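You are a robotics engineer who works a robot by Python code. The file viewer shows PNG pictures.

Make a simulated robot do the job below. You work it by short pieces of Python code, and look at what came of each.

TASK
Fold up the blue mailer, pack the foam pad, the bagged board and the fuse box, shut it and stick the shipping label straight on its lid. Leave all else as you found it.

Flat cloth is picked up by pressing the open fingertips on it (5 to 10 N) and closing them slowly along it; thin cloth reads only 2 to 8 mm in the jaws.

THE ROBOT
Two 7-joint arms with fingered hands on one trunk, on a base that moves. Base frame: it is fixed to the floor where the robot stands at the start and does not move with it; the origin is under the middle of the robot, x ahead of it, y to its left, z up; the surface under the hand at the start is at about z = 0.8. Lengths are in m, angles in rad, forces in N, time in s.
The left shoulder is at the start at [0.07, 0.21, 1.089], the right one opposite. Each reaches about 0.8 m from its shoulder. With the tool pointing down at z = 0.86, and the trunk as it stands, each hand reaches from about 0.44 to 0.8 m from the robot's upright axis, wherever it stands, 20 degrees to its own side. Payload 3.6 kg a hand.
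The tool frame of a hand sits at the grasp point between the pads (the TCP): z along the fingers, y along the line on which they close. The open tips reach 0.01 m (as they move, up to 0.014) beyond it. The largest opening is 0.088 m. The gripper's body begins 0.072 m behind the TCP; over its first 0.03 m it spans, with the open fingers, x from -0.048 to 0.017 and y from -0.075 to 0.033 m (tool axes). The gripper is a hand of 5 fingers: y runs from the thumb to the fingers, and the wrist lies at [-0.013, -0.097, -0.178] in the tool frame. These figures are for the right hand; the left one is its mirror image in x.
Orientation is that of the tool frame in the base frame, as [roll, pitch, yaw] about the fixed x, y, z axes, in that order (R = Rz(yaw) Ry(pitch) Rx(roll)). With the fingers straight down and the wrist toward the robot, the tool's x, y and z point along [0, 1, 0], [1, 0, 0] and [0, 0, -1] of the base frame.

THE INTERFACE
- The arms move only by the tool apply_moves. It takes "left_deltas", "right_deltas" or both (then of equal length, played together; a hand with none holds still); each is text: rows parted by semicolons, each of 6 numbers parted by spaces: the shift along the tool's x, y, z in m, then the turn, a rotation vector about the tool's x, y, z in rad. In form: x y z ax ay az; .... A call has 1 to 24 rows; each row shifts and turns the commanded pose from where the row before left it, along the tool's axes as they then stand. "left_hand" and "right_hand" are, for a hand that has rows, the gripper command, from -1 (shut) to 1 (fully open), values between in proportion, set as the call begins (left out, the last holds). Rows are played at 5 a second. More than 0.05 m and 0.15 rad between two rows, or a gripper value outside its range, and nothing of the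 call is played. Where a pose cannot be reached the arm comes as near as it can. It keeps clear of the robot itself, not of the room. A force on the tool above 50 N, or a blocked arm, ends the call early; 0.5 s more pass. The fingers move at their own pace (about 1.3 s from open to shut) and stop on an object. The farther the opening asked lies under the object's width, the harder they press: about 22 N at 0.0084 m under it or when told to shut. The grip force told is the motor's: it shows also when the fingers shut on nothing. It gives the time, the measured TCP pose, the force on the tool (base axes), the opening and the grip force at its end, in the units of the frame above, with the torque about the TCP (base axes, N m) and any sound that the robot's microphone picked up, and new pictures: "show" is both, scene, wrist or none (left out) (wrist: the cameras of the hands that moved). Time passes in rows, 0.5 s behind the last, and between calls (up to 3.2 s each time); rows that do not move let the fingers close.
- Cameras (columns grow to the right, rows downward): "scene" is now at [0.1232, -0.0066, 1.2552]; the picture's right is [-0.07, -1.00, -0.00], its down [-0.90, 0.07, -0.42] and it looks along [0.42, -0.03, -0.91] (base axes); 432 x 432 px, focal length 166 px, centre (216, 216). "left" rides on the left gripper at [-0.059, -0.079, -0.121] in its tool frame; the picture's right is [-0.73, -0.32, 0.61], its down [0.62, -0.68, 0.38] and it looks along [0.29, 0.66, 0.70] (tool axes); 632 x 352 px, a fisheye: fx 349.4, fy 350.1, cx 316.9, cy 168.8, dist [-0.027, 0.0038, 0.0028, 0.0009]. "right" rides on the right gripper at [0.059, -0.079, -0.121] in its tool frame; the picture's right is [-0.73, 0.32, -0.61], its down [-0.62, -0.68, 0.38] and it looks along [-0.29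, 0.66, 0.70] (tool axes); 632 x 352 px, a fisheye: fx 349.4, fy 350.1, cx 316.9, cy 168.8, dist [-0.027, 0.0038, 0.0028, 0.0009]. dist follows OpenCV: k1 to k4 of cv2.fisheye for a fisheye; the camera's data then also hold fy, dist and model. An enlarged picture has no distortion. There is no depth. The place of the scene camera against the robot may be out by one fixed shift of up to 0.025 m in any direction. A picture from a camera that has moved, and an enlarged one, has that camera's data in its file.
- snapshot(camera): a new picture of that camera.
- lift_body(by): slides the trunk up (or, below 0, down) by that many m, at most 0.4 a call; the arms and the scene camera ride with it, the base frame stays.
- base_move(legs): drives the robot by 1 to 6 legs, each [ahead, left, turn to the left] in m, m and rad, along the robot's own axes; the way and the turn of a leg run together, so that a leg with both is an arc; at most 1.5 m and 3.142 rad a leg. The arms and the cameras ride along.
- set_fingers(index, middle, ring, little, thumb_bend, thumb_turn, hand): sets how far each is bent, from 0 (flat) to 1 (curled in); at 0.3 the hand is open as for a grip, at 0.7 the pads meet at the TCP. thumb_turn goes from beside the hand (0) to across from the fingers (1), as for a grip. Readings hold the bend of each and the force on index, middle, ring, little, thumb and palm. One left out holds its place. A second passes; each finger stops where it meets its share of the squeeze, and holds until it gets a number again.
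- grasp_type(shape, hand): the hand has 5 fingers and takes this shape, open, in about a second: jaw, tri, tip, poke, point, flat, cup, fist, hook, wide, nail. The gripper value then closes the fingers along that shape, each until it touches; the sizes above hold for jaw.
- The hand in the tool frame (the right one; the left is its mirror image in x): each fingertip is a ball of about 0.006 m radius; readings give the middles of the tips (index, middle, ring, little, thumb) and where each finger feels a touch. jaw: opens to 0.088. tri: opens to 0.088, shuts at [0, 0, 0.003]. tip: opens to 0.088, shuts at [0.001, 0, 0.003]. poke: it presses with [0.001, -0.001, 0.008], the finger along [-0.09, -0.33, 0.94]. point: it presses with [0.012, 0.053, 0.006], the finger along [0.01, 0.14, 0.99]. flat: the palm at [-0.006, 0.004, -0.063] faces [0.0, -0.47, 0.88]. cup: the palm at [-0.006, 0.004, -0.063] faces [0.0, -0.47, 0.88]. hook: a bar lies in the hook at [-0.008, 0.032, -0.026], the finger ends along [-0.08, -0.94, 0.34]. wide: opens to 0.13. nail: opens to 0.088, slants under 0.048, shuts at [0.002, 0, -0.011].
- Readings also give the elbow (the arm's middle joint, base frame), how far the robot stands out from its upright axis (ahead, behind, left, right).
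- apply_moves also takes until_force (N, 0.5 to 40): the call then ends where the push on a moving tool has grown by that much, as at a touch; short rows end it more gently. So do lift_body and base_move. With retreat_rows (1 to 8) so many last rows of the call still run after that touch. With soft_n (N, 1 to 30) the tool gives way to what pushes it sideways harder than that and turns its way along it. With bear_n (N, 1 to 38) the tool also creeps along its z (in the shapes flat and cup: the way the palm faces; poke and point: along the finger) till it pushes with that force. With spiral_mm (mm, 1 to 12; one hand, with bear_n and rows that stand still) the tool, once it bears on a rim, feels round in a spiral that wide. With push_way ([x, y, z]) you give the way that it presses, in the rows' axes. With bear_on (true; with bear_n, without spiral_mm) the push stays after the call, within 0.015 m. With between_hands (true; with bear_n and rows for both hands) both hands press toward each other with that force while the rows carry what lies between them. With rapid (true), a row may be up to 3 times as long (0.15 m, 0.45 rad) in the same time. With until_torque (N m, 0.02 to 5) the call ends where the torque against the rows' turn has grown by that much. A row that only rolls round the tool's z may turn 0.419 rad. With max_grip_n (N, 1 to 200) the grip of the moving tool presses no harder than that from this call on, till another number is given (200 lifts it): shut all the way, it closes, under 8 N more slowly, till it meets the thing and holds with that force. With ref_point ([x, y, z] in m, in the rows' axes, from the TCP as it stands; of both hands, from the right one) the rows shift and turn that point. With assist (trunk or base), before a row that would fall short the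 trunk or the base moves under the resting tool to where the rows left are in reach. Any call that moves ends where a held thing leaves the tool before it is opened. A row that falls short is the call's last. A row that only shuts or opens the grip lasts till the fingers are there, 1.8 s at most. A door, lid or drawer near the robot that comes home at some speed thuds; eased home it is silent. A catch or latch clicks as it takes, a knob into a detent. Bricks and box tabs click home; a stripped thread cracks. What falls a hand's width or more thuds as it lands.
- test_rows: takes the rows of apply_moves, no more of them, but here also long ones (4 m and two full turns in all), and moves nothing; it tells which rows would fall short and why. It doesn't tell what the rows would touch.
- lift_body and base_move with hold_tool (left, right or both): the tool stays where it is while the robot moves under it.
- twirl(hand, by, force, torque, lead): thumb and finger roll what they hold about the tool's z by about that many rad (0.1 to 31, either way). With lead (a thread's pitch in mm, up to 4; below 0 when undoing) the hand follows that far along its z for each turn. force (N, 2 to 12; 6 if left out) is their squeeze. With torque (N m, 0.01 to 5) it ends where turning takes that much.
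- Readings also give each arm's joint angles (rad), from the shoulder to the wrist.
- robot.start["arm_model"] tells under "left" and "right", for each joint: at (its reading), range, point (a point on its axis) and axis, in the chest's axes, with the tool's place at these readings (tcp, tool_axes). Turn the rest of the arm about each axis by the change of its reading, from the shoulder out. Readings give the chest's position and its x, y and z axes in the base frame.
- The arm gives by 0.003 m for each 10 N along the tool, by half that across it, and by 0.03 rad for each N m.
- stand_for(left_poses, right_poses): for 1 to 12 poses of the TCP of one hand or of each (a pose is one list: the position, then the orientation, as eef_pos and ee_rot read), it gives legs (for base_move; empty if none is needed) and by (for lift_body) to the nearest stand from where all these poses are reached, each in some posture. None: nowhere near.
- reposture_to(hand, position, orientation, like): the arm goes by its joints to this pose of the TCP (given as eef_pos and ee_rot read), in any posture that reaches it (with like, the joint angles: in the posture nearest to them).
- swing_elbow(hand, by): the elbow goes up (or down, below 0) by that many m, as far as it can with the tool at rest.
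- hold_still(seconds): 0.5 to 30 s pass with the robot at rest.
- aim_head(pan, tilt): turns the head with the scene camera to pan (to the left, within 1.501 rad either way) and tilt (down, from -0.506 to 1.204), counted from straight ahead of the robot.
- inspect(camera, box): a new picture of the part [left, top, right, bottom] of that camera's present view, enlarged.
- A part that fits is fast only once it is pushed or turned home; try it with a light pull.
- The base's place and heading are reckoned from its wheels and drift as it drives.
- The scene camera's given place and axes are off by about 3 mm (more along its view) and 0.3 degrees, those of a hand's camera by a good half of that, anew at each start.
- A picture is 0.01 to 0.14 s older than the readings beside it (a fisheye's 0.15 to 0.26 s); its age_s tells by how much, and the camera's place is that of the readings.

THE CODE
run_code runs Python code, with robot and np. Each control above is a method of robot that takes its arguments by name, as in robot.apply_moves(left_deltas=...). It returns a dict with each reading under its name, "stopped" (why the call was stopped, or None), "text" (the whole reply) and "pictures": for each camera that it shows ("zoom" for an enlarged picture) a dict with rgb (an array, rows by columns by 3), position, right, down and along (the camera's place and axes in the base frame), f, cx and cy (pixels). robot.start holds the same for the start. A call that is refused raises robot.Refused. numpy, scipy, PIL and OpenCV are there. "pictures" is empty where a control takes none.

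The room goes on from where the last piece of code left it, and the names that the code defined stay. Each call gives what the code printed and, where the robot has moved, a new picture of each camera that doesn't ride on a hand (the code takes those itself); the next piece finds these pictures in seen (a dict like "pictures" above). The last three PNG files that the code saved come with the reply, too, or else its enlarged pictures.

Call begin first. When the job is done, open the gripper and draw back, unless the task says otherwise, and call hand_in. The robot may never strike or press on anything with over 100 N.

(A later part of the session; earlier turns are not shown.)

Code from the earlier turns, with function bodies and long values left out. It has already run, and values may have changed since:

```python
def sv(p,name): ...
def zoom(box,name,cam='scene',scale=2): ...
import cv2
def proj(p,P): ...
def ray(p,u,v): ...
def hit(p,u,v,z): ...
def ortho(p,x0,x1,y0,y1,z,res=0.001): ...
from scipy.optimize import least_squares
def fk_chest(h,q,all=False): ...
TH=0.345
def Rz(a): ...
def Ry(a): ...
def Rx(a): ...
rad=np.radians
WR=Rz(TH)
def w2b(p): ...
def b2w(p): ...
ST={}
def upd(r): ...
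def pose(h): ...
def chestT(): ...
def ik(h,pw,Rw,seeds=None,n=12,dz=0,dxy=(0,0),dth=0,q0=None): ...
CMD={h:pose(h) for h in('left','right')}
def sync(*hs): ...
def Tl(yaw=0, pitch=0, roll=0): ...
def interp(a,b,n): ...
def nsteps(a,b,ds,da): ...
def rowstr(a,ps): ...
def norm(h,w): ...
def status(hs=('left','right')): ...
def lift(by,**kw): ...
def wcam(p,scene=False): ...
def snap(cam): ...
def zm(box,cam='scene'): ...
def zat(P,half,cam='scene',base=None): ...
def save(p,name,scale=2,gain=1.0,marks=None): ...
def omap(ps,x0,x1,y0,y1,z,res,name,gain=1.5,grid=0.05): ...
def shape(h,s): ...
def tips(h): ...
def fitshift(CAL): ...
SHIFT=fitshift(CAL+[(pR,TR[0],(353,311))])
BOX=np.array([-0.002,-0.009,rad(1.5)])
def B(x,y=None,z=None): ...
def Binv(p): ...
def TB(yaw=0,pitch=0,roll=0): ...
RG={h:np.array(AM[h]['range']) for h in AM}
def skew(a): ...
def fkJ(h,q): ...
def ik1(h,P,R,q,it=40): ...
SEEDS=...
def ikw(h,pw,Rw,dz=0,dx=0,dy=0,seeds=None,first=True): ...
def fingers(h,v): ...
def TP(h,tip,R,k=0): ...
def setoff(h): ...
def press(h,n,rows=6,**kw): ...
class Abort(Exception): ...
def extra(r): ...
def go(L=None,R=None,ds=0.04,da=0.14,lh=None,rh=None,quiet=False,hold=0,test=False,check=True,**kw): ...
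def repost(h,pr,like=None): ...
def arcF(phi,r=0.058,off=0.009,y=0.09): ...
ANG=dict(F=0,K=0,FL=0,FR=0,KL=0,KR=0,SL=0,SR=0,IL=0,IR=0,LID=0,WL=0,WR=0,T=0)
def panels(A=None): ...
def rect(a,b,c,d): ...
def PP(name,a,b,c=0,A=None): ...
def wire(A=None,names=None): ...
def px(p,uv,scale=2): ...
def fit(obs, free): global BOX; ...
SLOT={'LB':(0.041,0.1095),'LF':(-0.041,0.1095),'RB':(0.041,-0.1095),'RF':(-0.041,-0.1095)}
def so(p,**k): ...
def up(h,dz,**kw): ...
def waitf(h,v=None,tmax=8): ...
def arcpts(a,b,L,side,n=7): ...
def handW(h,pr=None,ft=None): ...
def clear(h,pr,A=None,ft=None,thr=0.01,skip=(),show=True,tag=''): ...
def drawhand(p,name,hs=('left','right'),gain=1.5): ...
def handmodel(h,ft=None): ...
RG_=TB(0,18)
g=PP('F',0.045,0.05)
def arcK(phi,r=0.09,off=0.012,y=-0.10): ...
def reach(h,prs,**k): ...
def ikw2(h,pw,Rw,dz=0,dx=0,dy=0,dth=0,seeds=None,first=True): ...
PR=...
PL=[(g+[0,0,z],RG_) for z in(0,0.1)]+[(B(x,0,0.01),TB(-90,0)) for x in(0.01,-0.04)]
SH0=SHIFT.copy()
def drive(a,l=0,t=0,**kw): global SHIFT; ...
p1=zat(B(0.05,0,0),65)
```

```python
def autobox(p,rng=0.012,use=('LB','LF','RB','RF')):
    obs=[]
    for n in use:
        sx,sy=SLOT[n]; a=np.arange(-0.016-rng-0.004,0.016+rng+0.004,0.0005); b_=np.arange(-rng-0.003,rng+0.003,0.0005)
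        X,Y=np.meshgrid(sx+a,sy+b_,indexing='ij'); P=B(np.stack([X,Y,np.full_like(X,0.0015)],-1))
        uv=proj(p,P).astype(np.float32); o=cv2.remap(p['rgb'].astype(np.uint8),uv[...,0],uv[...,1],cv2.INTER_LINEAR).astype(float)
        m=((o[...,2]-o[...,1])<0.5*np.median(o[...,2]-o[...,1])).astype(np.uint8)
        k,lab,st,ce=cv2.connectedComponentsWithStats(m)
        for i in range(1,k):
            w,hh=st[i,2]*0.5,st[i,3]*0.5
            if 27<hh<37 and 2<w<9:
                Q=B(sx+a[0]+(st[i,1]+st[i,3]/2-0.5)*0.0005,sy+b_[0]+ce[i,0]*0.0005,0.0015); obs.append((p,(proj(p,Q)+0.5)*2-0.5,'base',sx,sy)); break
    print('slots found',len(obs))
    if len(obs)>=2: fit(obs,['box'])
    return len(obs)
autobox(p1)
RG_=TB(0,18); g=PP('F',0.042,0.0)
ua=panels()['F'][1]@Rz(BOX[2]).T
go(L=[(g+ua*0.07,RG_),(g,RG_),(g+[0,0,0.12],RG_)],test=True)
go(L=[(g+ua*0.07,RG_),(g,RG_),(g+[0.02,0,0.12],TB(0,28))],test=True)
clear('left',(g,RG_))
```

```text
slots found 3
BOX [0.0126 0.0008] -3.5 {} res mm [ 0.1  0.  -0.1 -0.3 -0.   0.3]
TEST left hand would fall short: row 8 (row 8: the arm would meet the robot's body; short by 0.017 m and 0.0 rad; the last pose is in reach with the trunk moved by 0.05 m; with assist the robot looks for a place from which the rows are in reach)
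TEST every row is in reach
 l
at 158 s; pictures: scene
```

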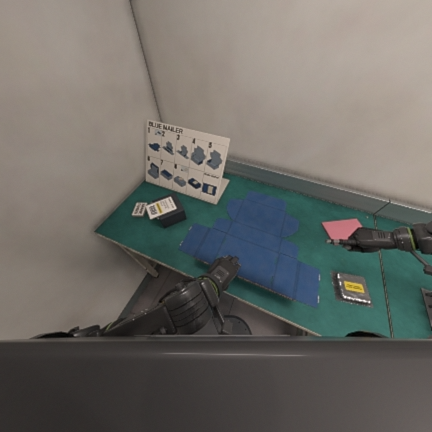

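```python
go(L=[(g+ua*0.07,RG_),(g,RG_)],lh=0.0,ds=0.02,hold=1)
go(L=(g,RG_),lh=-1,hold=6,max_grip_n=15)
print(ST['left_fingertips'])
go(L=[(g+[0.02,0,0.12],TB(0,28))],ds=0.015,hold=4)
p1=zat(B(0.1,0,0),75); save(p1,'a.png',gain=1.5)
save(snap('right'),'b.png',gain=1.3)
```

```text
L p [-0.0765  0.0073  0.0401] err [ 0.7  1.  -1. ] 0.1deg F [-0.1 -0.8 -0.6] w 0.0436 ff [0.0, 0.0, 0.0, 0.0, 0.0, 0.1] q [-0.1   0.21 -1.17  1.97 -0.72 -1.07  0.9 ]
L p [-0.0761  0.0075  0.0404] err [ 1.2  1.2 -0.7] 0.4deg F [ 0.3 -0.4 -0.2] w 0.0 ff [4.9, 5.9, 2.5, 1.1, 14.5, 0.1] q [-0.1   0.21 -1.17  1.97 -0.72 -1.07  0.9 ]
[[-0.0038, 0.0023, 0.0024], [0.0087, 0.0019, 0.0046], [0.0232, 0.0014, 0.0022], [0.0359, 0.0013, -0.0104], [0.0, -0.0084, 0.0024]]
L p [-0.0565  0.0053  0.1617] err [ 0.7 -1.   0.6] 0.2deg F [-1.2 -0.4 -0.5] w 0.0 ff [7.6, 5.0, 1.8, 0.6, 15.0, 0.0] q [-0.05  0.15 -1.2   2.23 -0.76 -1.22  0.74]
at 169 s; pictures: scene, a.png, b.png
```

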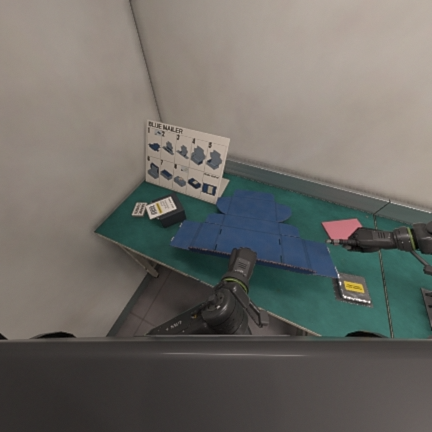

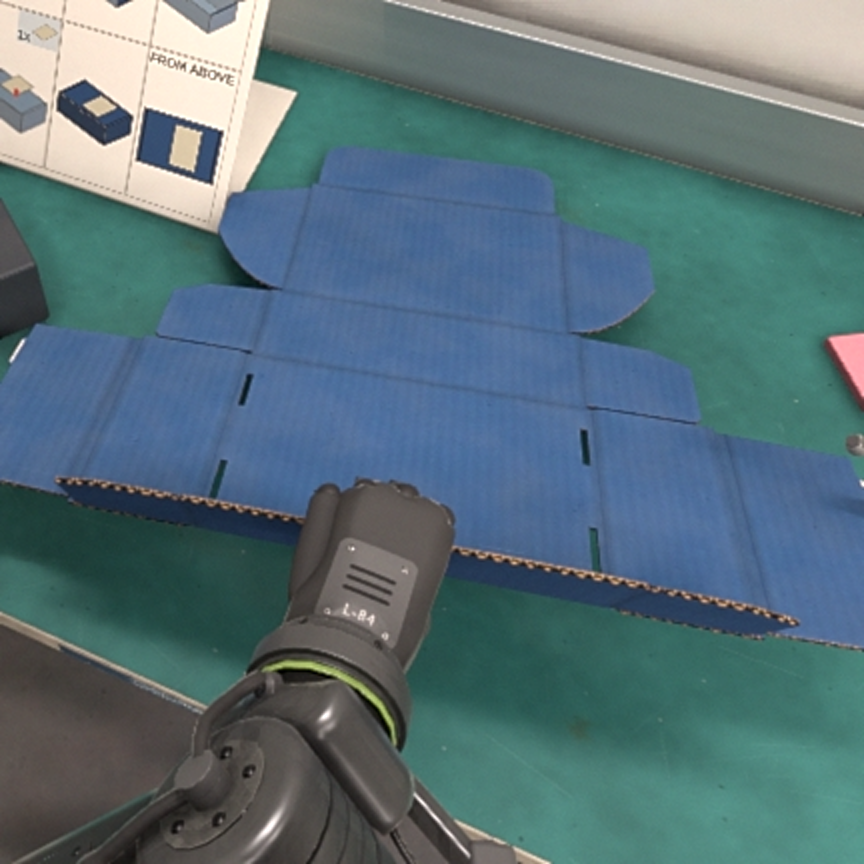

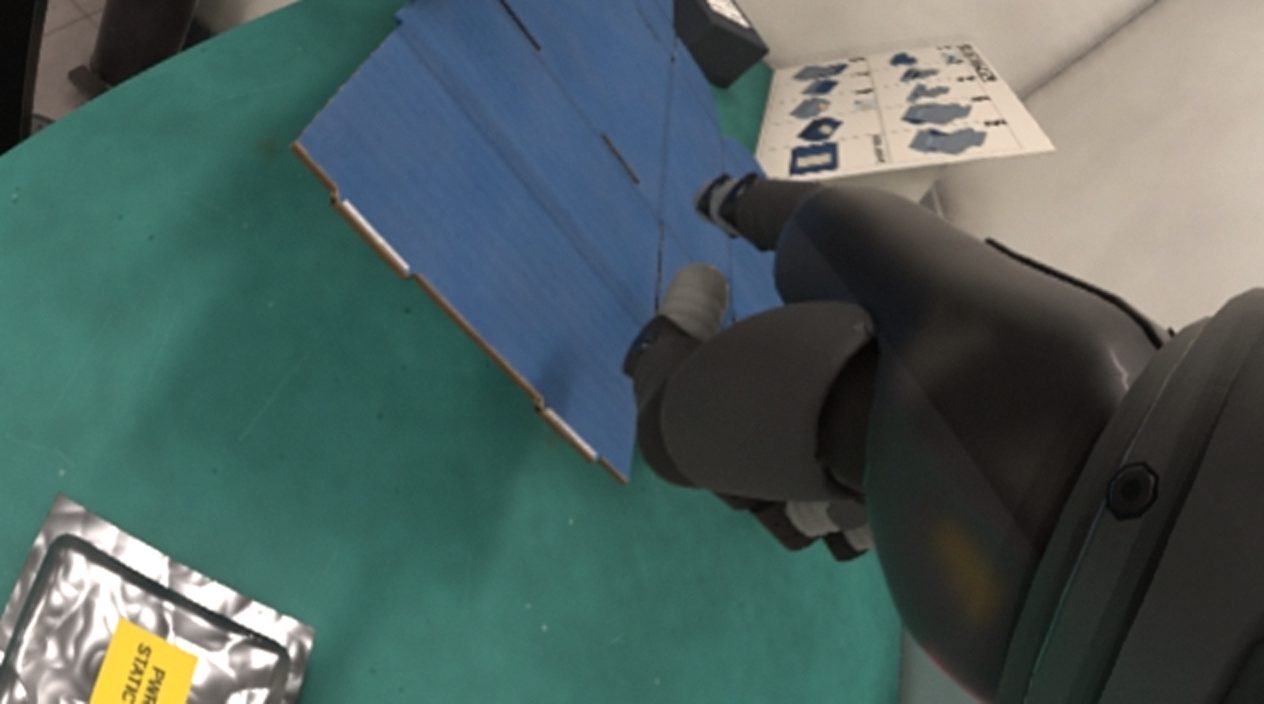

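```python
TILT=np.zeros(3) # z, pitch, roll
def RB_(): return Rz(BOX[2])@Ry(TILT[1])@Rx(TILT[2])
def B(x,y=None,z=None):
    p=np.array([x,y,z],float) if y is not None else np.asarray(x,float)
    return p@RB_().T+np.array([BOX[0],BOX[1],TILT[0]])
def Binv(p): return (np.asarray(p,float)-np.array([BOX[0],BOX[1],TILT[0]]))@RB_()
def fit(obs,free):
    global BOX,TILT
    b0=BOX.copy(); t0=TILT.copy(); names=[f for f in free if f not in('box','tilt')]; nb=(3 if 'box' in free else 0); nt=(3 if 'tilt' in free else 0)
    def f(x):
        global BOX,TILT
        if nb: BOX=x[:3].copy()
        if nt: TILT=x[nb:nb+3].copy()
        A=dict(zip(names,x[nb+nt:]*100)); 
        return np.concatenate([(proj(p,PP(k,a,b,0.0005 if k=='base' else 0,A))-px(p,uv))/p['f']*np.linalg.norm(p['position']-B(0,0,0.03))*1000 for p,uv,k,a,b in obs])
    o=least_squares(f,np.r_[b0[:nb],t0[:nt],[ANG[n]/100 for n in names]]); f(o.x)
    for n,v in zip(names,o.x[nb+nt:]): ANG[n]=float(v*100)
    print('BOX',BOX[:2].round(4),round(np.degrees(BOX[2]),1),'TILT',round(TILT[0],4),np.degrees(TILT[1:]).round(1),{n:round(ANG[n],1) for n in names},'res mm',o.fun.round(1))
BOX0=BOX.copy(); TILT=np.array([0.1,0.2,0])
fit(so(p1,LB=(246,389),LF=(219,478),RB=(586,447),RF=(595,548))+[(p1,(272,290),'K',0.075,0.108),(p1,(581,334),'K',0.075,-0.108),(p1,(315,183),'LID',0.151,0.105),(p1,(555,213),'LID',0.151,-0.105),(p1,(653,290),'WR',0.066,0.066),(p1,(58,483),'FL',0.071,0.057),(p1,(797,622),'FR',0.071,0.057)],['box','tilt','K','LID','F'])
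save(p1,'a.png',gain=1.5,marks=wire())
print(PP('K',0.075,-0.11),PP('WR',0.066,0.066),PP('WR',0.066,0.122),PP('KR',0.071,0.05),PP('IR',0.072,0.07))
```

```text
BOX [0.0271 0.0108] 6.2 TILT 0.0982 [16.6 -3. ] {'K': 2.8, 'LID': -0.2, 'F': 59.8} res mm [ 0.1  0.2 -0.1  0.9 -0.6 -0.8  0.3  0.4  3.5 -0.3 -5.2 -0.7 -2.   0.   2.9  1.   0.6 -0.7 -0.4 -0.5  0.8  0.3]
[ 0.1867 -0.0821  0.0649] [ 0.2579 -0.1355  0.052 ] [ 0.3119 -0.1294  0.0384] [ 0.1717 -0.1581  0.0745] [ 0.1273 -0.249   0.0927]
at 169 s; pictures: a.png
```

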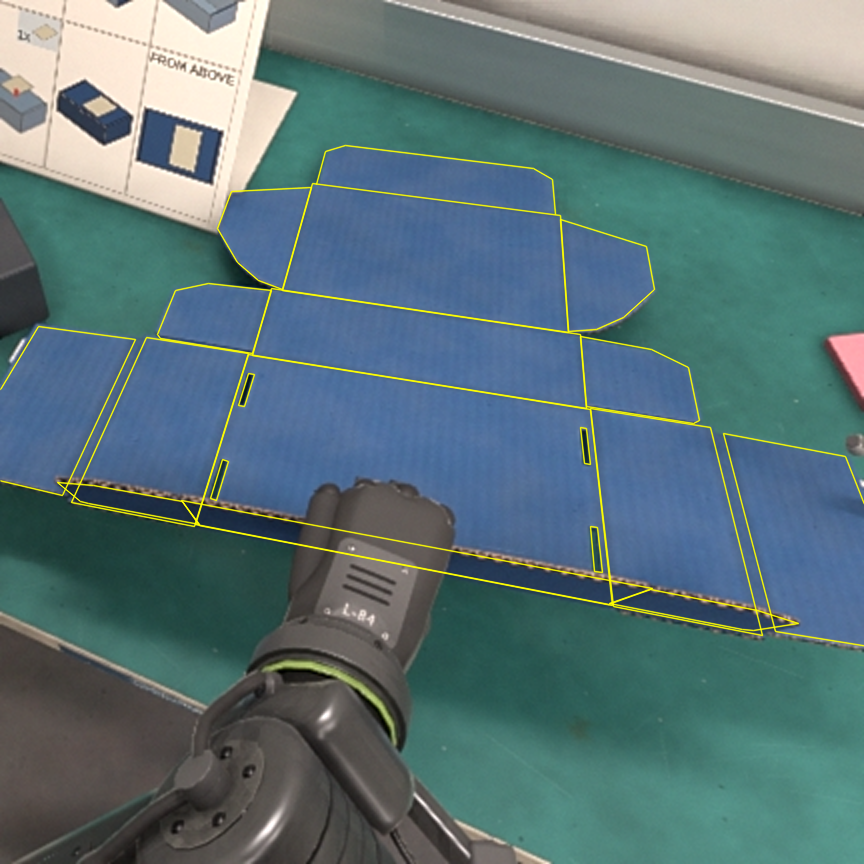

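```python
go(R=([0.13,-0.35,0.16],TB(90,10)))
pL_,RL_=CMD['left']
go(L=(pL_+[-0.01,0,0],Rz(rad(-11))@RL_),da=0.03,hold=3)
p1=zat(B(0.08,0,0),75); save(p1,'a.png',gain=1.5)
```

```text
R p [ 0.1327 -0.3485  0.159 ] err [ 2.7  1.5 -1. ] 0.4deg F [ 0.1 -0.6  0.2] w 0.0339 ff [0.1, 0.0, 0.0, 0.1, 0.0, 0.0] q [ 0.86  1.52 -1.32  1.24  2.55 -1.33 -1.96]
L p [-0.0668  0.0061  0.1617] err [ 0.5 -0.2  0.6] 0.1deg F [-0.7  0.4  0.5] w 0.0 ff [10.0, 4.6, 1.1, 0.0, 15.8, 0.0] q [ 0.01  0.27 -1.2   2.31 -0.55 -1.12  0.66]
at 172 s; pictures: scene, a.png
```

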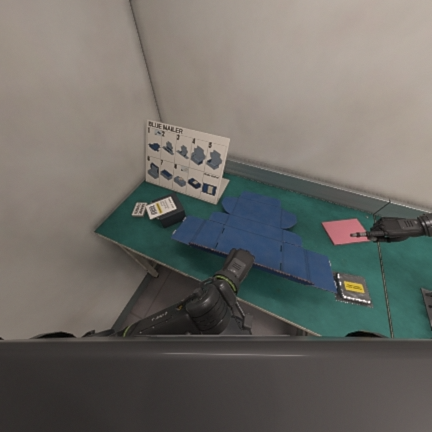

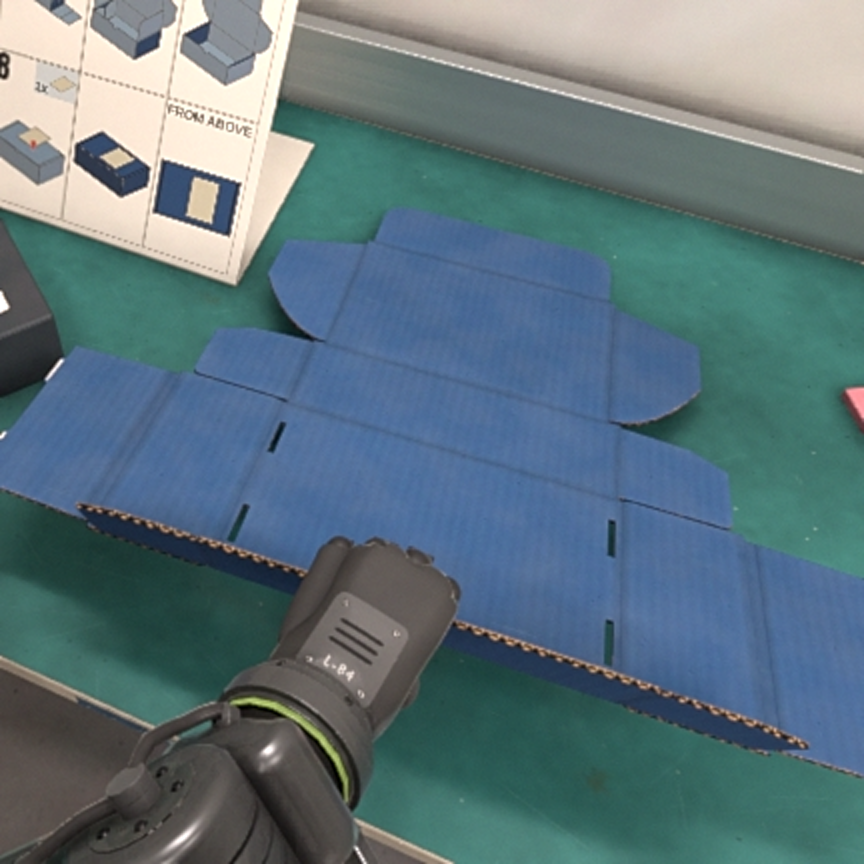

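```python
fit(so(p1,LB=(277,437),LF=(239,522),RB=(612,538),RF=(609,641))+[(p1,(321,341),'K',0.075,0.108),(p1,(614,424),'K',0.075,-0.108),(p1,(375,242),'LID',0.151,0.105),(p1,(610,302),'LID',0.151,-0.105),(p1,(700,390),'WR',0.066,0.066),(p1,(80,508),'FL',0.071,0.057),(p1,(807,745),'FR',0.071,0.057)],['box','tilt','K','LID','F'])
print(PP('K',0.075,-0.11),PP('WR',0.066,0.066),PP('KR',0.071,0.05),PP('IR',0.072,0.07),PP('F',0,0))
RR=Tl(97,12)
tgt=np.array([0.163,-0.108,0.028])
way=[TP('right',[0.185,-0.29,0.1],RR),TP('right',[0.185,-0.21,0.035],RR),TP('right',tgt+[0.01,-0.05,0],RR),TP('right',tgt,RR)]
for w in way: clear('right',w)
go(R=way,test=True)
b=snap('scene'); omap([b,zat([0.2,-0.35,0],50)],-0.1,0.45,-0.55,-0.1,0.01,0.0007,'a.png');
```

```text
BOX [0.0192 0.0051] 0.5 TILT 0.0955 [17.5  0.2] {'K': 3.3, 'LID': -0.6, 'F': 57.8} res mm [ 0.9  0.2  0.9  0.3 -0.5 -0.4  0.2 -0.   0.6  0.6 -0.7 -0.6 -3.8 -0.5  2.6  1.   0.4 -0.2 -0.3 -0.7 -0.4  0.5]
[ 0.1666 -0.1036  0.0548] [ 0.2308 -0.1641  0.0378] [ 0.1429 -0.1778  0.0606] [ 0.0884 -0.2638  0.0746] [-0.0539  0.0045  0.1198]
 r 
 r 
 r 
 r KR/index:-1 WR/ring:4 WR/little:4 WR/index:8 WR/middle:9
TEST right hand would fall short: row 2, 3 (row 2: joint 5, 6 at its end (1 is at the shoulder); short by 0.011 m and 0.017 rad; another posture of the arm reaches the last pose; with assist the robot looks for a place from which the rows are in reach)
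at 172 s; pictures: scene, a.png
```

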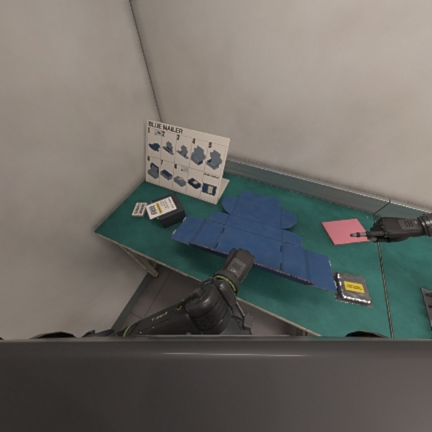

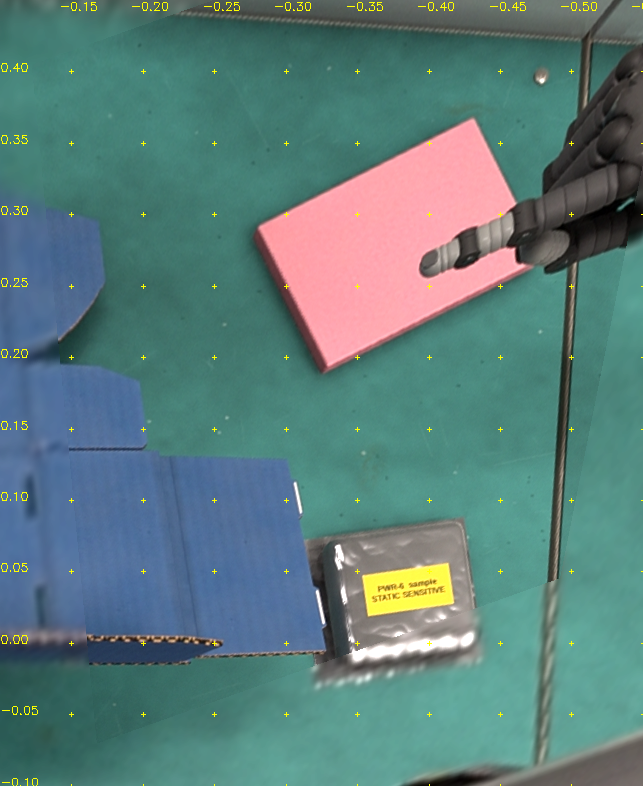

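```python
def track(h,prs,q0,**k):
    q=np.array(q0,float); ms=[]; a=prs[0]; dense=[a]
    for b_ in prs[1:]: dense+=interp(a,b_,nsteps(a,b_,0.04,0.2)); a=b_
    qs=[]
    for p,R in dense:
        o=ikw2(h,p,R,seeds=[q],**k)
        if not o: return None
        q=o[0][0]; qs.append(q)
    return np.array(qs)
def postures(h,prs,n=14,**k):
    rs=np.random.RandomState(1); seeds=[ST[h+'_joint angles']]+SEEDS+[RG[h][:,0]+(RG[h][:,1]-RG[h][:,0])*(0.15+0.7*rs.rand(7)) for i in range(n)]
    out=[]
    for q,ps in ikw2(h,*prs[0],seeds=seeds,first=False,**k):
        qs=track(h,prs,q,**k)
        if qs is not None:
            m=np.minimum(qs-RG[h][:,0],RG[h][:,1]-qs).min(0); out.append((m.min(),q,ps[3],m.argmin()+1))
    out.sort(key=lambda x:-x[0])
    for m,q,el,j in out[:6]: print(round(m,2),'j',j,q.round(2),'elbow',el.round(2))
    return out
def arcKw(ph,r=0.085,off=0.009,y=-0.105):
    a=rad(ph); return np.array([0.082+r*np.cos(a)+off*np.sin(a),y,0.001+r*np.sin(a)-off*np.cos(a)])
arc=[TP('right',arcKw(ph),Tl(100,pt)) for ph,pt in((30,15),(45,22),(60,25),(75,25),(90,25))]
o=postures('right',[CMD['right']]+way+arc)
```

```text
at 172 s; pictures: none, as the robot has not moved
```

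```python
print(reach('right',way+arc))
for yw,pt in [(85,12),(75,12),(90,20)]:
    RR=Tl(yw,pt); print(yw,pt)
    way=[TP('right',[0.165,-0.21,0.07],RR),TP('right',[0.165,-0.18,0.032],RR),TP('right',tgt,RR)]
    for w in way: clear('right',w)
    print(reach('right',way+arc)); go(R=way,test=True)
```

```text
..#######
85 12
 r 
 r 
 r KR/index:-8 KR/palm:-1 KR/middle:7
########
TEST every row is in reach
75 12
 r 
 r 
 r KR/index:-8 KR/palm:-7 IR/cam:-2 KR/middle:-1
########
TEST every row is in reach
90 20
 r 
 r 
 r KR/index:1 KR/palm:6 table/thumb:7 table/middle:8
########
TEST every row is in reach
at 172 s; pictures: scene
```

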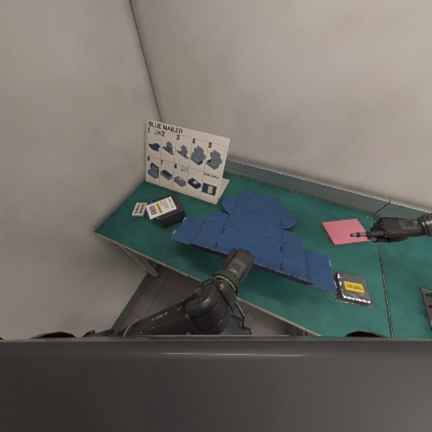

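```python
RR=Tl(90,19); tgt=np.array([0.170,-0.105,0.028])
go(R=[TP('right',[0.17,-0.21,0.07],RR),TP('right',[0.17,-0.19,0.03],RR)],ds=0.03)
go(R=TP('right',tgt,RR),ds=0.015,hold=2)
pL_,RL_=CMD['left']
go(L=(pL_+[-0.008,0,-0.117],RL_),ds=0.012,hold=3); status(['right'])
p1=zat([0.1,0,0],75); save(p1,'a.png',gain=1.5)
```

```text
R p [ 0.1769 -0.2578 -0.0119] err [-1.9  0.1 -0.5] 0.3deg F [ 0.   0.  -0.2] w 0.0339 ff [0.0, 0.0, 0.1, 0.0, 0.0, 0.0] q [ 0.7   0.83 -1.26  0.38  2.68 -1.4  -2.24]
R p [ 0.1791 -0.1717 -0.0128] err [0.3 1.2 0.6] 0.2deg F [ 0.2 -0.6 -0.6] w 0.0339 ff [0.1, 0.1, 0.0, 0.0, 0.1, 0.0] q [ 0.6   0.87 -1.05  0.81  2.47 -1.11 -2.01]
L p [-0.0744  0.0085  0.0437] err [ 0.8  2.2 -0.4] 0.3deg F [-1.1  0.4  1.1] w 0.0 ff [9.4, 3.6, 0.3, 0.0, 13.5, 0.0] q [-0.09  0.33 -1.18  1.98 -0.8  -0.77  0.96]
R p [ 0.1794 -0.1716 -0.013 ] err [0.6 1.3 0.4] 0.3deg F [ 1.   0.3 -1.4] w 0.0347 ff [1.0, 0.0, 0.1, 0.0, 0.1, 0.0] q [ 0.6   0.87 -1.05  0.81  2.47 -1.11 -2.01]
at 180 s; pictures: scene, a.png
```

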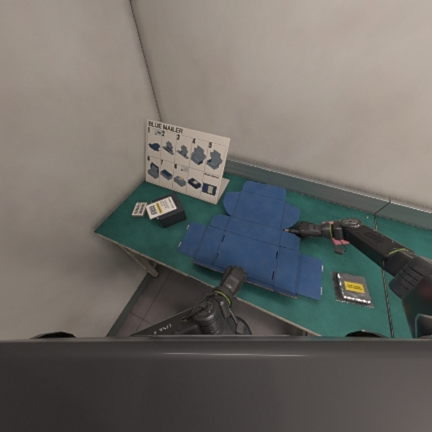

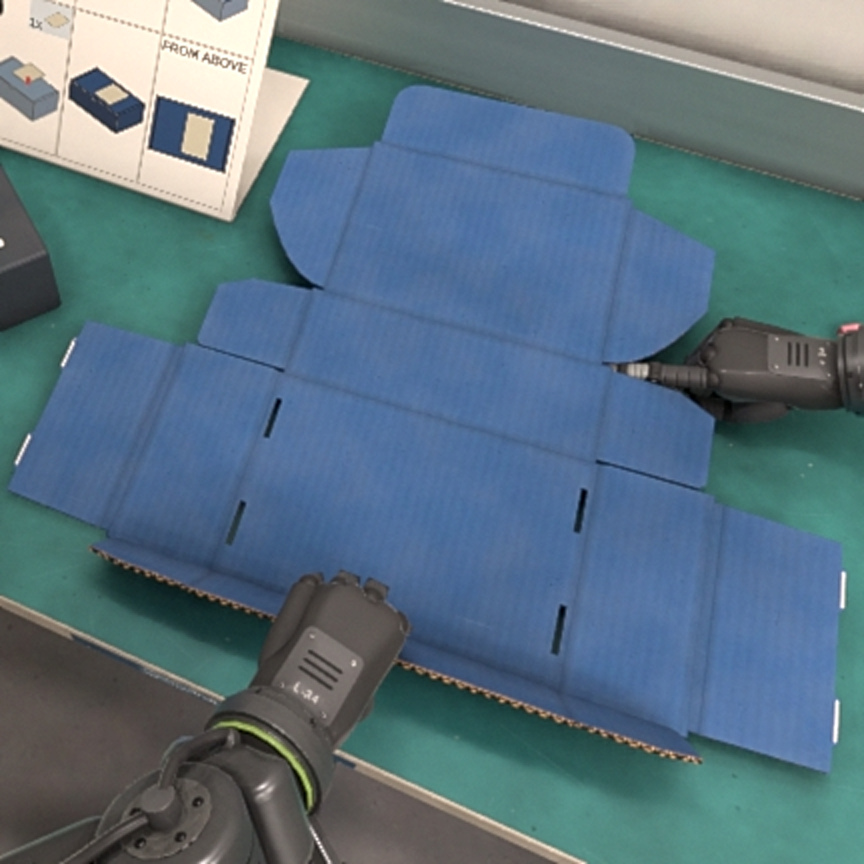

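```python
fit(so(p1,LB=(273,418),LF=(235,523),RB=(581,511),RF=(559,629))+[(p1,(321,289),'K',0.075,0.108),(p1,(606,363),'K',0.075,-0.108),(p1,(375,143),'LID',0.151,0.105),(p1,(632,197),'LID',0.151,-0.105),(p1,(708,310),'WR',0.066,0.066),(p1,(92,551),'FL',0.071,0.057),(p1,(702,761),'FR',0.071,0.057)],['box','tilt','K','LID','F'])
print(PP('K',0.075,-0.11),tips('right')[0],Binv(tips('right')[0]))
```

```text
BOX [0.021  0.0036] 0.2 TILT 0.0138 [-6.3 -2.4] {'K': 5.7, 'LID': -5.3, 'F': 67.1} res mm [ 0.6  0.4  1.4  0.7  0.  -1.   0.6  0.2 -0.9  0.1  0.3  0.5 -0.2 -0.8 -0.1  1.  -0.  -0.5 -1.  -0.6 -0.6  0.2]
[ 0.1706 -0.1055  0.0436] [ 0.17   -0.1027  0.0299] [ 0.1496 -0.1066 -0.0049]
at 180 s; pictures: none, as the robot has not moved
```

```python
tgt=np.array([0.168,-0.09,0.028])
go(R=TP('right',tgt,RR),ds=0.005,hold=1)
go(L=CMD['left'],lh=0.3,hold=5)
pL_,RL_=CMD['left']
go(L=(pL_+[-0.02,0,0.08],RL_),ds=0.02)
go(L=CMD['left'],lh=1,hold=3)
for yw in (-90,-70): go(L=[([0.0,0.02,0.14],Tl(yw,0)),([0.03,0.0,0.01],Tl(yw,0))],test=True)
p1=zat([0.1,0,0],75); save(p1,'a.png',gain=1.5)
```

```text
R p [ 0.1768 -0.1568 -0.0145] err [-0.   1.1 -1.1] 0.3deg F [ 1.8 -0.8 -0.7] w 0.035 ff [3.4, 0.1, 0.0, 0.1, 0.1, 0.0] q [ 0.59  0.87 -1.04  0.86  2.46 -1.07 -1.98]
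L p [-0.0745  0.0076  0.0444] err [0.7 1.2 0.3] 0.0deg F [ 0.7 -0.6 -0.1] w 0.0565 ff [0.0, 0.1, 0.1, 0.0, 0.0, 0.0] q [-0.09  0.33 -1.18  1.98 -0.79 -0.77  0.96]
L p [-0.0933  0.0083  0.1245] err [1.9 2.  0.4] 0.0deg F [ 0.6  0.2 -0.5] w 0.0565 ff [0.0, 0.0, 0.1, 0.1, 0.1, 0.1] q [-0.09  0.35 -1.23  2.26 -0.68 -1.    0.76]
L p [-0.0932  0.0085  0.1246] err [2.  2.2 0.5] 0.0deg F [0.4 0.2 1. ] w 0.0856 ff [0.0, 0.0, 0.0, 0.0, 0.0, 0.1] q [-0.09  0.35 -1.23  2.26 -0.68 -1.    0.76]
TEST every row is in reach
TEST every row is in reach
at 187 s; pictures: scene, a.png
```

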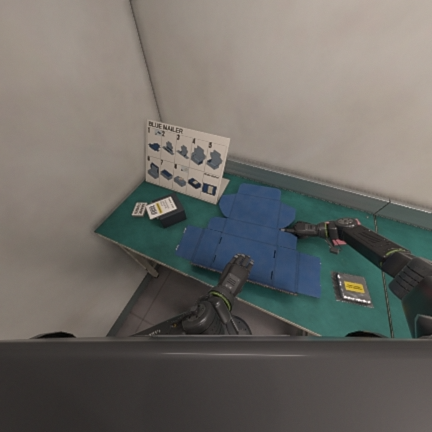

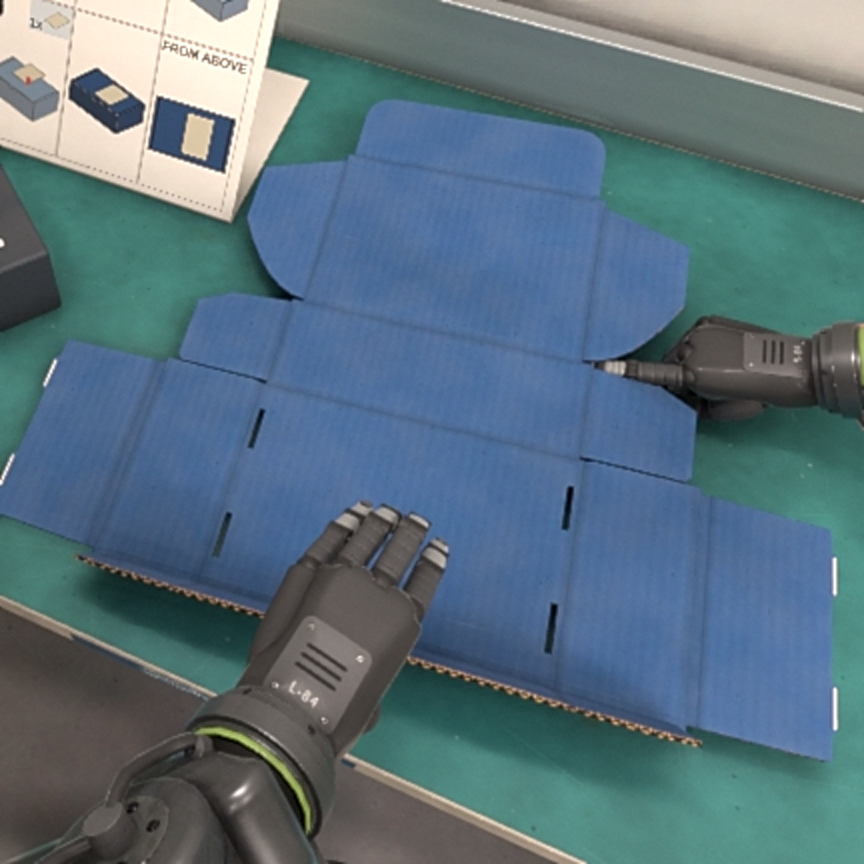

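```python
RLh=Tl(-85,0)
go(L=[([-0.01,0.02,0.14],Tl(-60,5)),([0.025,0.0,0.1],RLh),([0.025,0.0,0.04],RLh)],hold=1)
go(L=([0.025,0.0,0.005],RLh),until_force=10,ds=0.01)
press('left',18,rows=8); print(tips('left')); status(['right'])
p1=zat([0.1,0,0],75); TILT[:]=0; autobox(p1); save(p1,'a.png',gain=1.5,marks=wire({'K':22,'LID':0})+[tips('right')[0]])
```

```text
L p [0.0257 0.0013 0.041 ] err [0.7 1.3 1. ] 0.2deg F [-0.7 -0.1  0. ] w 0.0856 ff [0.0, 0.1, 0.0, 0.1, 0.0, 0.0] q [ 0.81  0.13 -1.36  1.39  1.25 -1.01 -0.77]
  >> stopped in row 4 (left hand): the force on the tool changed by as much as was asked; the commanded pose now lies on the row's line, as far along as the tool got
L p [ 0.0293 -0.      0.0155] err [ 4.3 -0.  10.5] 1.2deg F [-0.4  1.7  6.5] w 0.0799 ff [0.1, 5.6, 0.1, 0.0, 0.0, 0.0] q [ 0.77  0.1  -1.35  1.3   1.25 -0.96 -0.85]
L p [0.028  0.0013 0.011 ] err [0. 0. 0.] 0.0deg F [ 0.5  4.2 17.4] w 0.0799 ff [0.0, 16.1, 0.1, 0.0, 1.7, 0.0] q [ 0.76  0.1  -1.35  1.28  1.26 -0.95 -0.88]
[[ 0.0278 -0.0483  0.0103]
 [ 0.0412 -0.0478  0.0096]
 [ 0.0558 -0.0475  0.0126]
 [ 0.068  -0.043   0.0299]
 [ 0.024   0.0519  0.0087]]
R p [ 0.1761 -0.156  -0.0163] err [-0.7  2.  -2.9] 0.8deg F [-1.  -1.8 -4.7] w 0.0331 ff [7.1, 0.1, 0.0, 0.0, 0.0, 0.0] q [ 0.58  0.87 -1.05  0.87  2.44 -1.05 -1.98]
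slots found 3
BOX [0.0156 0.0123] 2.3 TILT 0.0 [0. 0.] {} res mm [ 0.2  0.1 -0.1  0.  -0.2 -0. ]
at 195 s; pictures: scene, a.png
```

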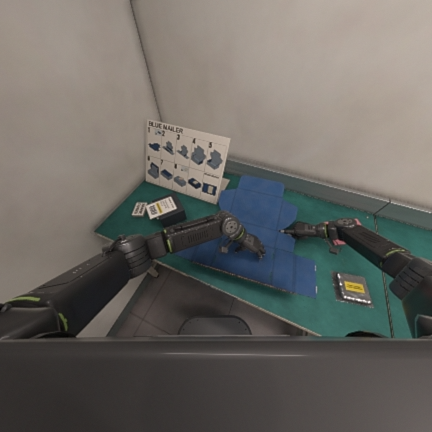

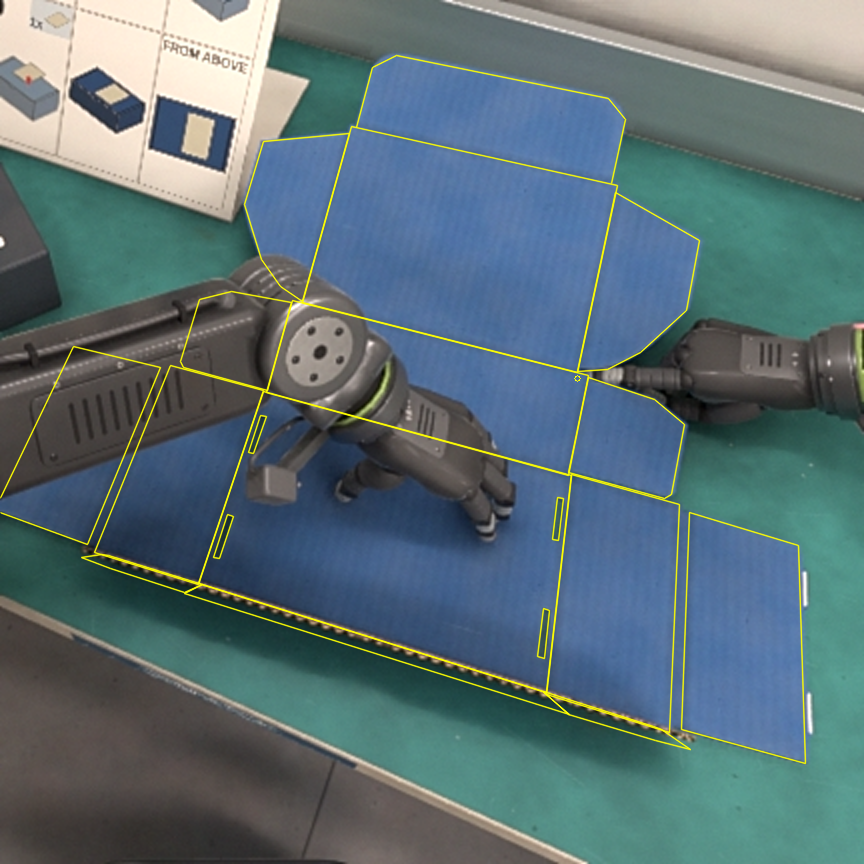

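```python
print(Binv(tips('right')[0]))
for ph,pt,y in((35,22,-0.099),(50,25,-0.096),(65,25,-0.094),(80,22,-0.092)):
    go(R=[TP('right',arcK(ph-7,r=0.078,off=0.009,y=y),Tl(94,pt)),TP('right',arcK(ph,r=0.078,off=0.009,y=y),Tl(96,pt))],hold=3,quiet=True)
    print(ph,(WR.T@ST['right_mean force']).round(2),Binv(tips('right')[0]),ST['right_finger forces'],ST['left_finger forces'])
p1=zat([0.08,0,0.08],85); autobox(p1); save(p1,'a.png',gain=1.5,marks=wire({'K':80,'LID':0})+[tips('right')[0]])
save(snap('right'),'b.png',gain=1.3)
```

```text
[ 0.1465 -0.1074  0.0216]
35 [-0.47 -5.77 -5.46] [ 0.1434 -0.1     0.0311] [11.2, 0.1, 0.0, 0.0, 0.1, 0.0] [0.0, 14.9, 0.0, 0.1, 2.7, 0.1]
50 [ 0.46 -6.04 -5.82] [ 0.1334 -0.0983  0.0455] [9.1, 0.0, 0.0, 0.1, 0.1, 0.0] [0.0, 16.1, 0.0, 0.0, 2.5, 0.1]
65 [ 0.76 -4.14 -5.63] [ 0.1171 -0.0935  0.0607] [6.2, 0.1, 0.1, 0.0, 0.1, 0.1] [0.0, 14.7, 0.1, 0.1, 3.3, 0.0]
80 [ 2.32 -1.06 -2.08] [ 0.102  -0.0879  0.0741] [3.1, 0.0, 0.0, 0.0, 0.0, 0.1] [0.1, 14.1, 0.0, 0.0, 3.7, 0.1]
slots found 4
BOX [0.0152 0.014 ] 3.8 TILT 0.0 [0. 0.] {} res mm [ 0.3 -0.3  0.   0.4 -0.1 -0.1 -0.2  0.1]
at 204 s; pictures: scene, a.png, b.png
```

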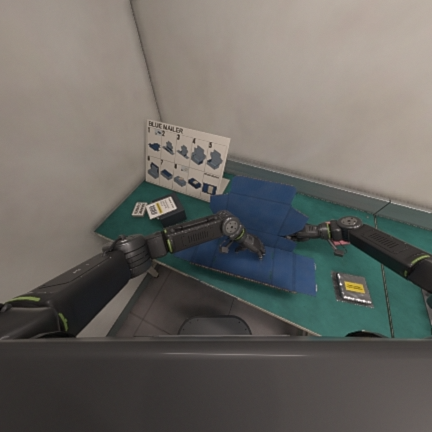

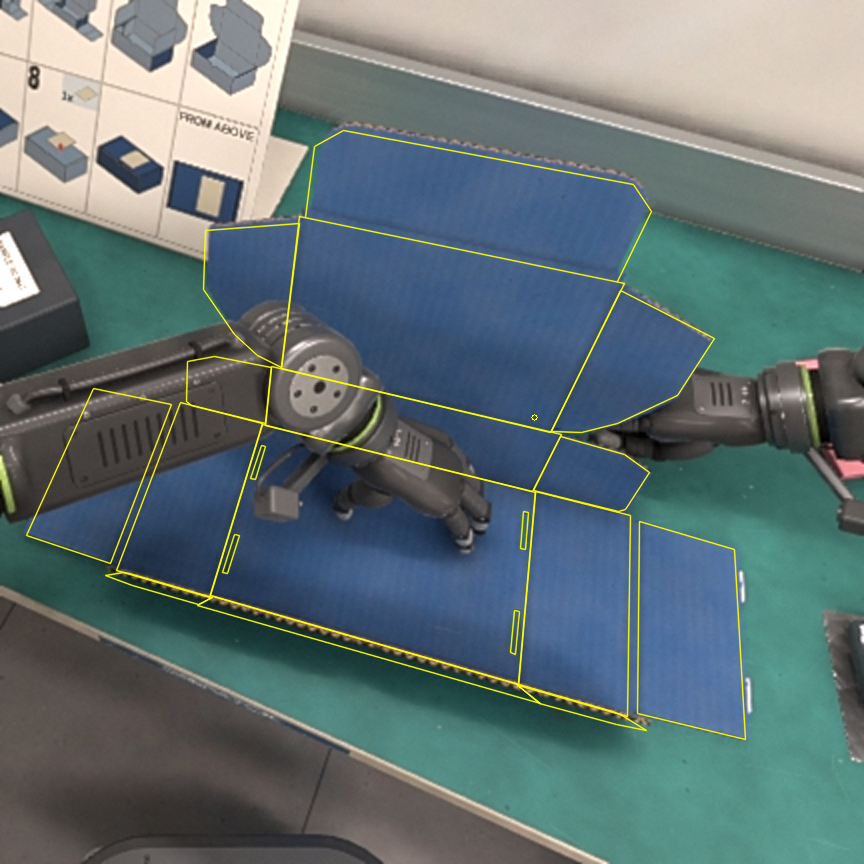

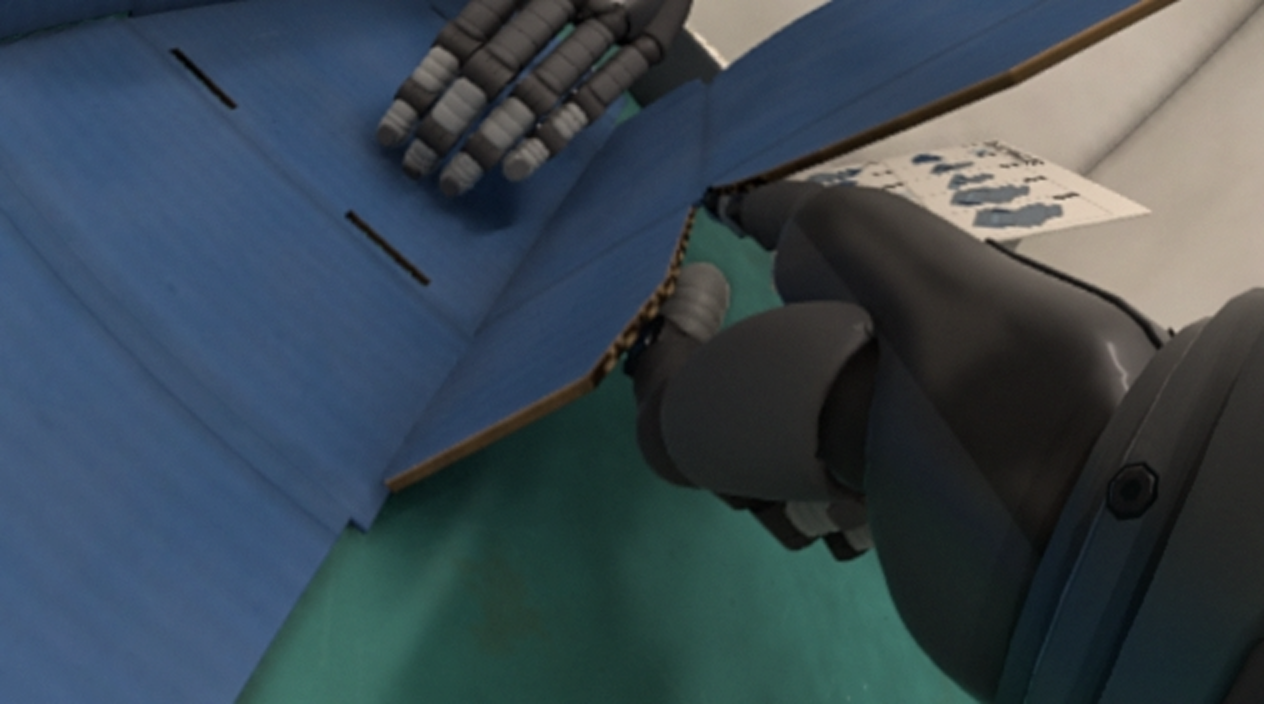

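```python
go(R=[TP('right',arcK(ph,r=0.078,off=0.009,y=-0.095),Tl(96,22)) for ph in(70,60,50,42)],hold=2,quiet=True)
print((WR.T@ST['right_mean force']).round(2),ST['right_finger forces'])
ANG.update(K=45,LID=0,F=68)
for ln in(20,28):
    Rh=Rz(BOX[2])@Ry(rad(-ln))@Tl(-90,0); ph_=B(-0.03,0.0,0.008)
    clear('left',(ph_,Rh),{'K':126},tag=ln,thr=0.02); go(L=[(B(0,0,0.04),TB(-90,0)),(ph_,Rh)],test=True)
for yw,pt,y in((105,5,-0.08),(120,5,-0.05)):
    prs=[TP('right',arcK(ph,r=0.064,off=0.009,y=y),TB(yw,p_)) for ph,p_ in((50,25),(70,20),(90,pt+5),(110,pt),(126,pt))]
    for w,ph in zip(prs,(50,70,90,110,126)): clear('right',w,{'K':ph},tag=(yw,ph),thr=0.005)
    go(R=prs,test=True)
p1=zat([0.08,0,0.08],85); save(p1,'a.png',gain=1.5,marks=wire()+[tips('right')[0]])
```

```text
[ 0.04 -0.44 -0.42] [0.1, 0.0, 0.0, 0.0, 0.1, 0.0]
20 l LID/wrist:-26 WL/wrist:-22 base/indextip:-5 base/thumbtip:-3 table/indextip:-2 T/wrist:-2 base/middletip:-2 table/thumbtip:-1 table/middletip:1 base/index:6 base/thumb:7 base/ringtip:7 LID/palm:7 table/index:9 table/thumb:9 table/ringtip:9 base/middle:10 table/middle:12 base/ring:19
TEST every row is in reach
28 l base/indextip:-5 base/thumbtip:-3 table/indextip:-3 LID/wrist:-1 table/thumbtip:-1 base/middletip:0 WL/wrist:2 table/middletip:2 base/index:5 base/thumb:6 table/index:7 table/thumb:8 T/wrist:8 base/ringtip:10 base/middle:11 table/ringtip:12 table/middle:13 F/palm:16
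TEST every row is in reach
(105, 50) r K/indextip:-1 K/index:0 LID/index:1 WR/index:2 LID/indextip:2 KR/index:3
(105, 70) r K/indextip:0 K/index:2 LID/index:3 LID/indextip:3
(105, 90) r K/indextip:1 LID/indextip:4
(105, 110) r K/indextip:2
(105, 126) r K/indextip:3
TEST right hand would fall short: row 2 (row 2: joint 6 at its end (1 is at the shoulder); short by 0.005 m and 0.052 rad; another posture of the arm reaches the last pose; with assist the robot looks for a place from which the rows are in reach)
(120, 50) r K/indextip:-1 K/index:2 LID/indextip:2 LID/index:2
(120, 70) r K/indextip:0 LID/indextip:3
(120, 90) r K/indextip:1 LID/indextip:4
(120, 110) r K/indextip:2 LID/indextip:5
(120, 126) r K/indextip:2
TEST right hand would fall short: row 2, 3, 4 (row 2: joint 6 at its end (1 is at the shoulder); short by 0.007 m and 0.052 rad; another posture of the arm reaches the last pose; with assist the robot looks for a place from which the rows are in reach)
at 208 s; pictures: scene, a.png
```

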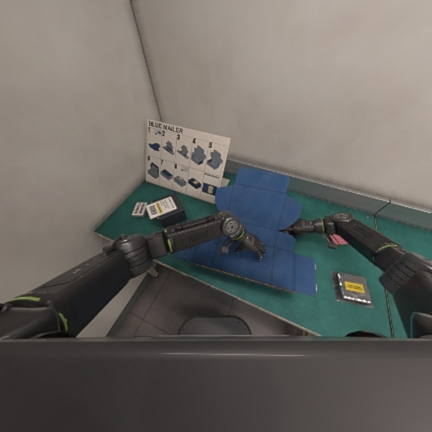

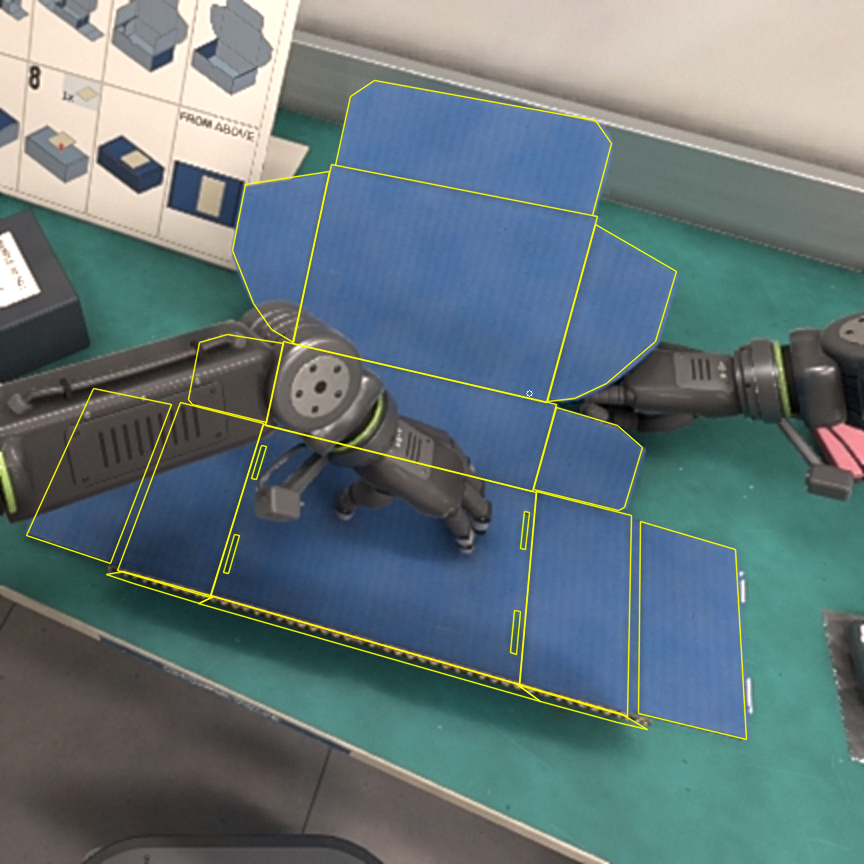

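```python
sync('left'); up('left',0.025,ds=0.012,quiet=True)
Rh=Rz(BOX[2])@Ry(rad(-30))@Tl(-90,0)
go(L=(B(-0.03,-0.01,0.03),Rh),hold=1)
def vpush(h,n,rows=8):
    R=CMD[h][1]; return press(h,n,rows=rows,push_way=(R.T@np.array([0,0,-1.])).round(4).tolist())
go(L=(B(-0.03,-0.01,0.0),Rh),until_force=3,ds=0.01)
vpush('left',18); print(Binv(tips('left')))
sched=((50,92,25,-0.092),(70,92,25,-0.085),(90,97,20,-0.08),(105,102,12,-0.075),(124,104,8,-0.075))
prs=[TP('right',arcK(ph,r=0.064,off=0.009,y=y),TB(yw,p_)) for ph,yw,p_,y in sched]
for w,s in zip(prs,sched): clear('right',w,{'K':s[0]},tag=s,thr=0.005)
go(R=prs,test=True)
```

```text
L p [-0.0177  0.0032  0.0244] err [-3.6  1.1 -5.6] 1.3deg F [ 0.3 -0.  -0.1] w 0.0798 ff [0.0, 0.1, 0.0, 0.1, 0.0, 0.0] q [ 0.58  0.32 -1.45  1.79  0.46 -0.78 -0.55]
  >> stopped in row 2 (left hand): the force on the tool changed by as much as was asked; the commanded pose now lies on the row's line, as far along as the tool got
L p [-0.016   0.0022  0.0126] err [-1.9  0.2 12.6] 1.2deg F [-0.2  0.6  0.2] w 0.0798 ff [0.8, 0.1, 0.1, 0.0, 0.1, 0.0] q [ 0.57  0.31 -1.46  1.76  0.46 -0.75 -0.56]
L p [-0.0177  0.0005  0.0112] err [0. 0. 0.] 0.0deg F [-2.9  0.2 18.9] w 0.0799 ff [18.5, 0.0, 0.0, 0.0, 0.3, 0.0] q [ 0.57  0.32 -1.46  1.74  0.48 -0.7  -0.57]
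[[-0.0368 -0.059   0.0088]
 [-0.0249 -0.0615  0.0133]
 [-0.0141 -0.0625  0.0235]
 [-0.0115 -0.0594  0.0447]
 [-0.0319  0.0395  0.0101]]
(50, 92, 25, -0.092) r KR/index:-5 K/index:-4 WR/index:-1 LID/index:0 K/indextip:1 KR/palm:2 LID/indextip:4
(70, 92, 25, -0.085) r WR/index:-1 KR/index:-1 K/index:-1 LID/index:0 KR/thumb:1 K/indextip:1 KR/palm:2
(90, 97, 20, -0.08) r K/indextip:2 K/index:3 LID/index:4
(105, 102, 12, -0.075) r K/indextip:2
(124, 104, 8, -0.075) r K/indextip:2
TEST every row is in reach
at 217 s; pictures: scene
```

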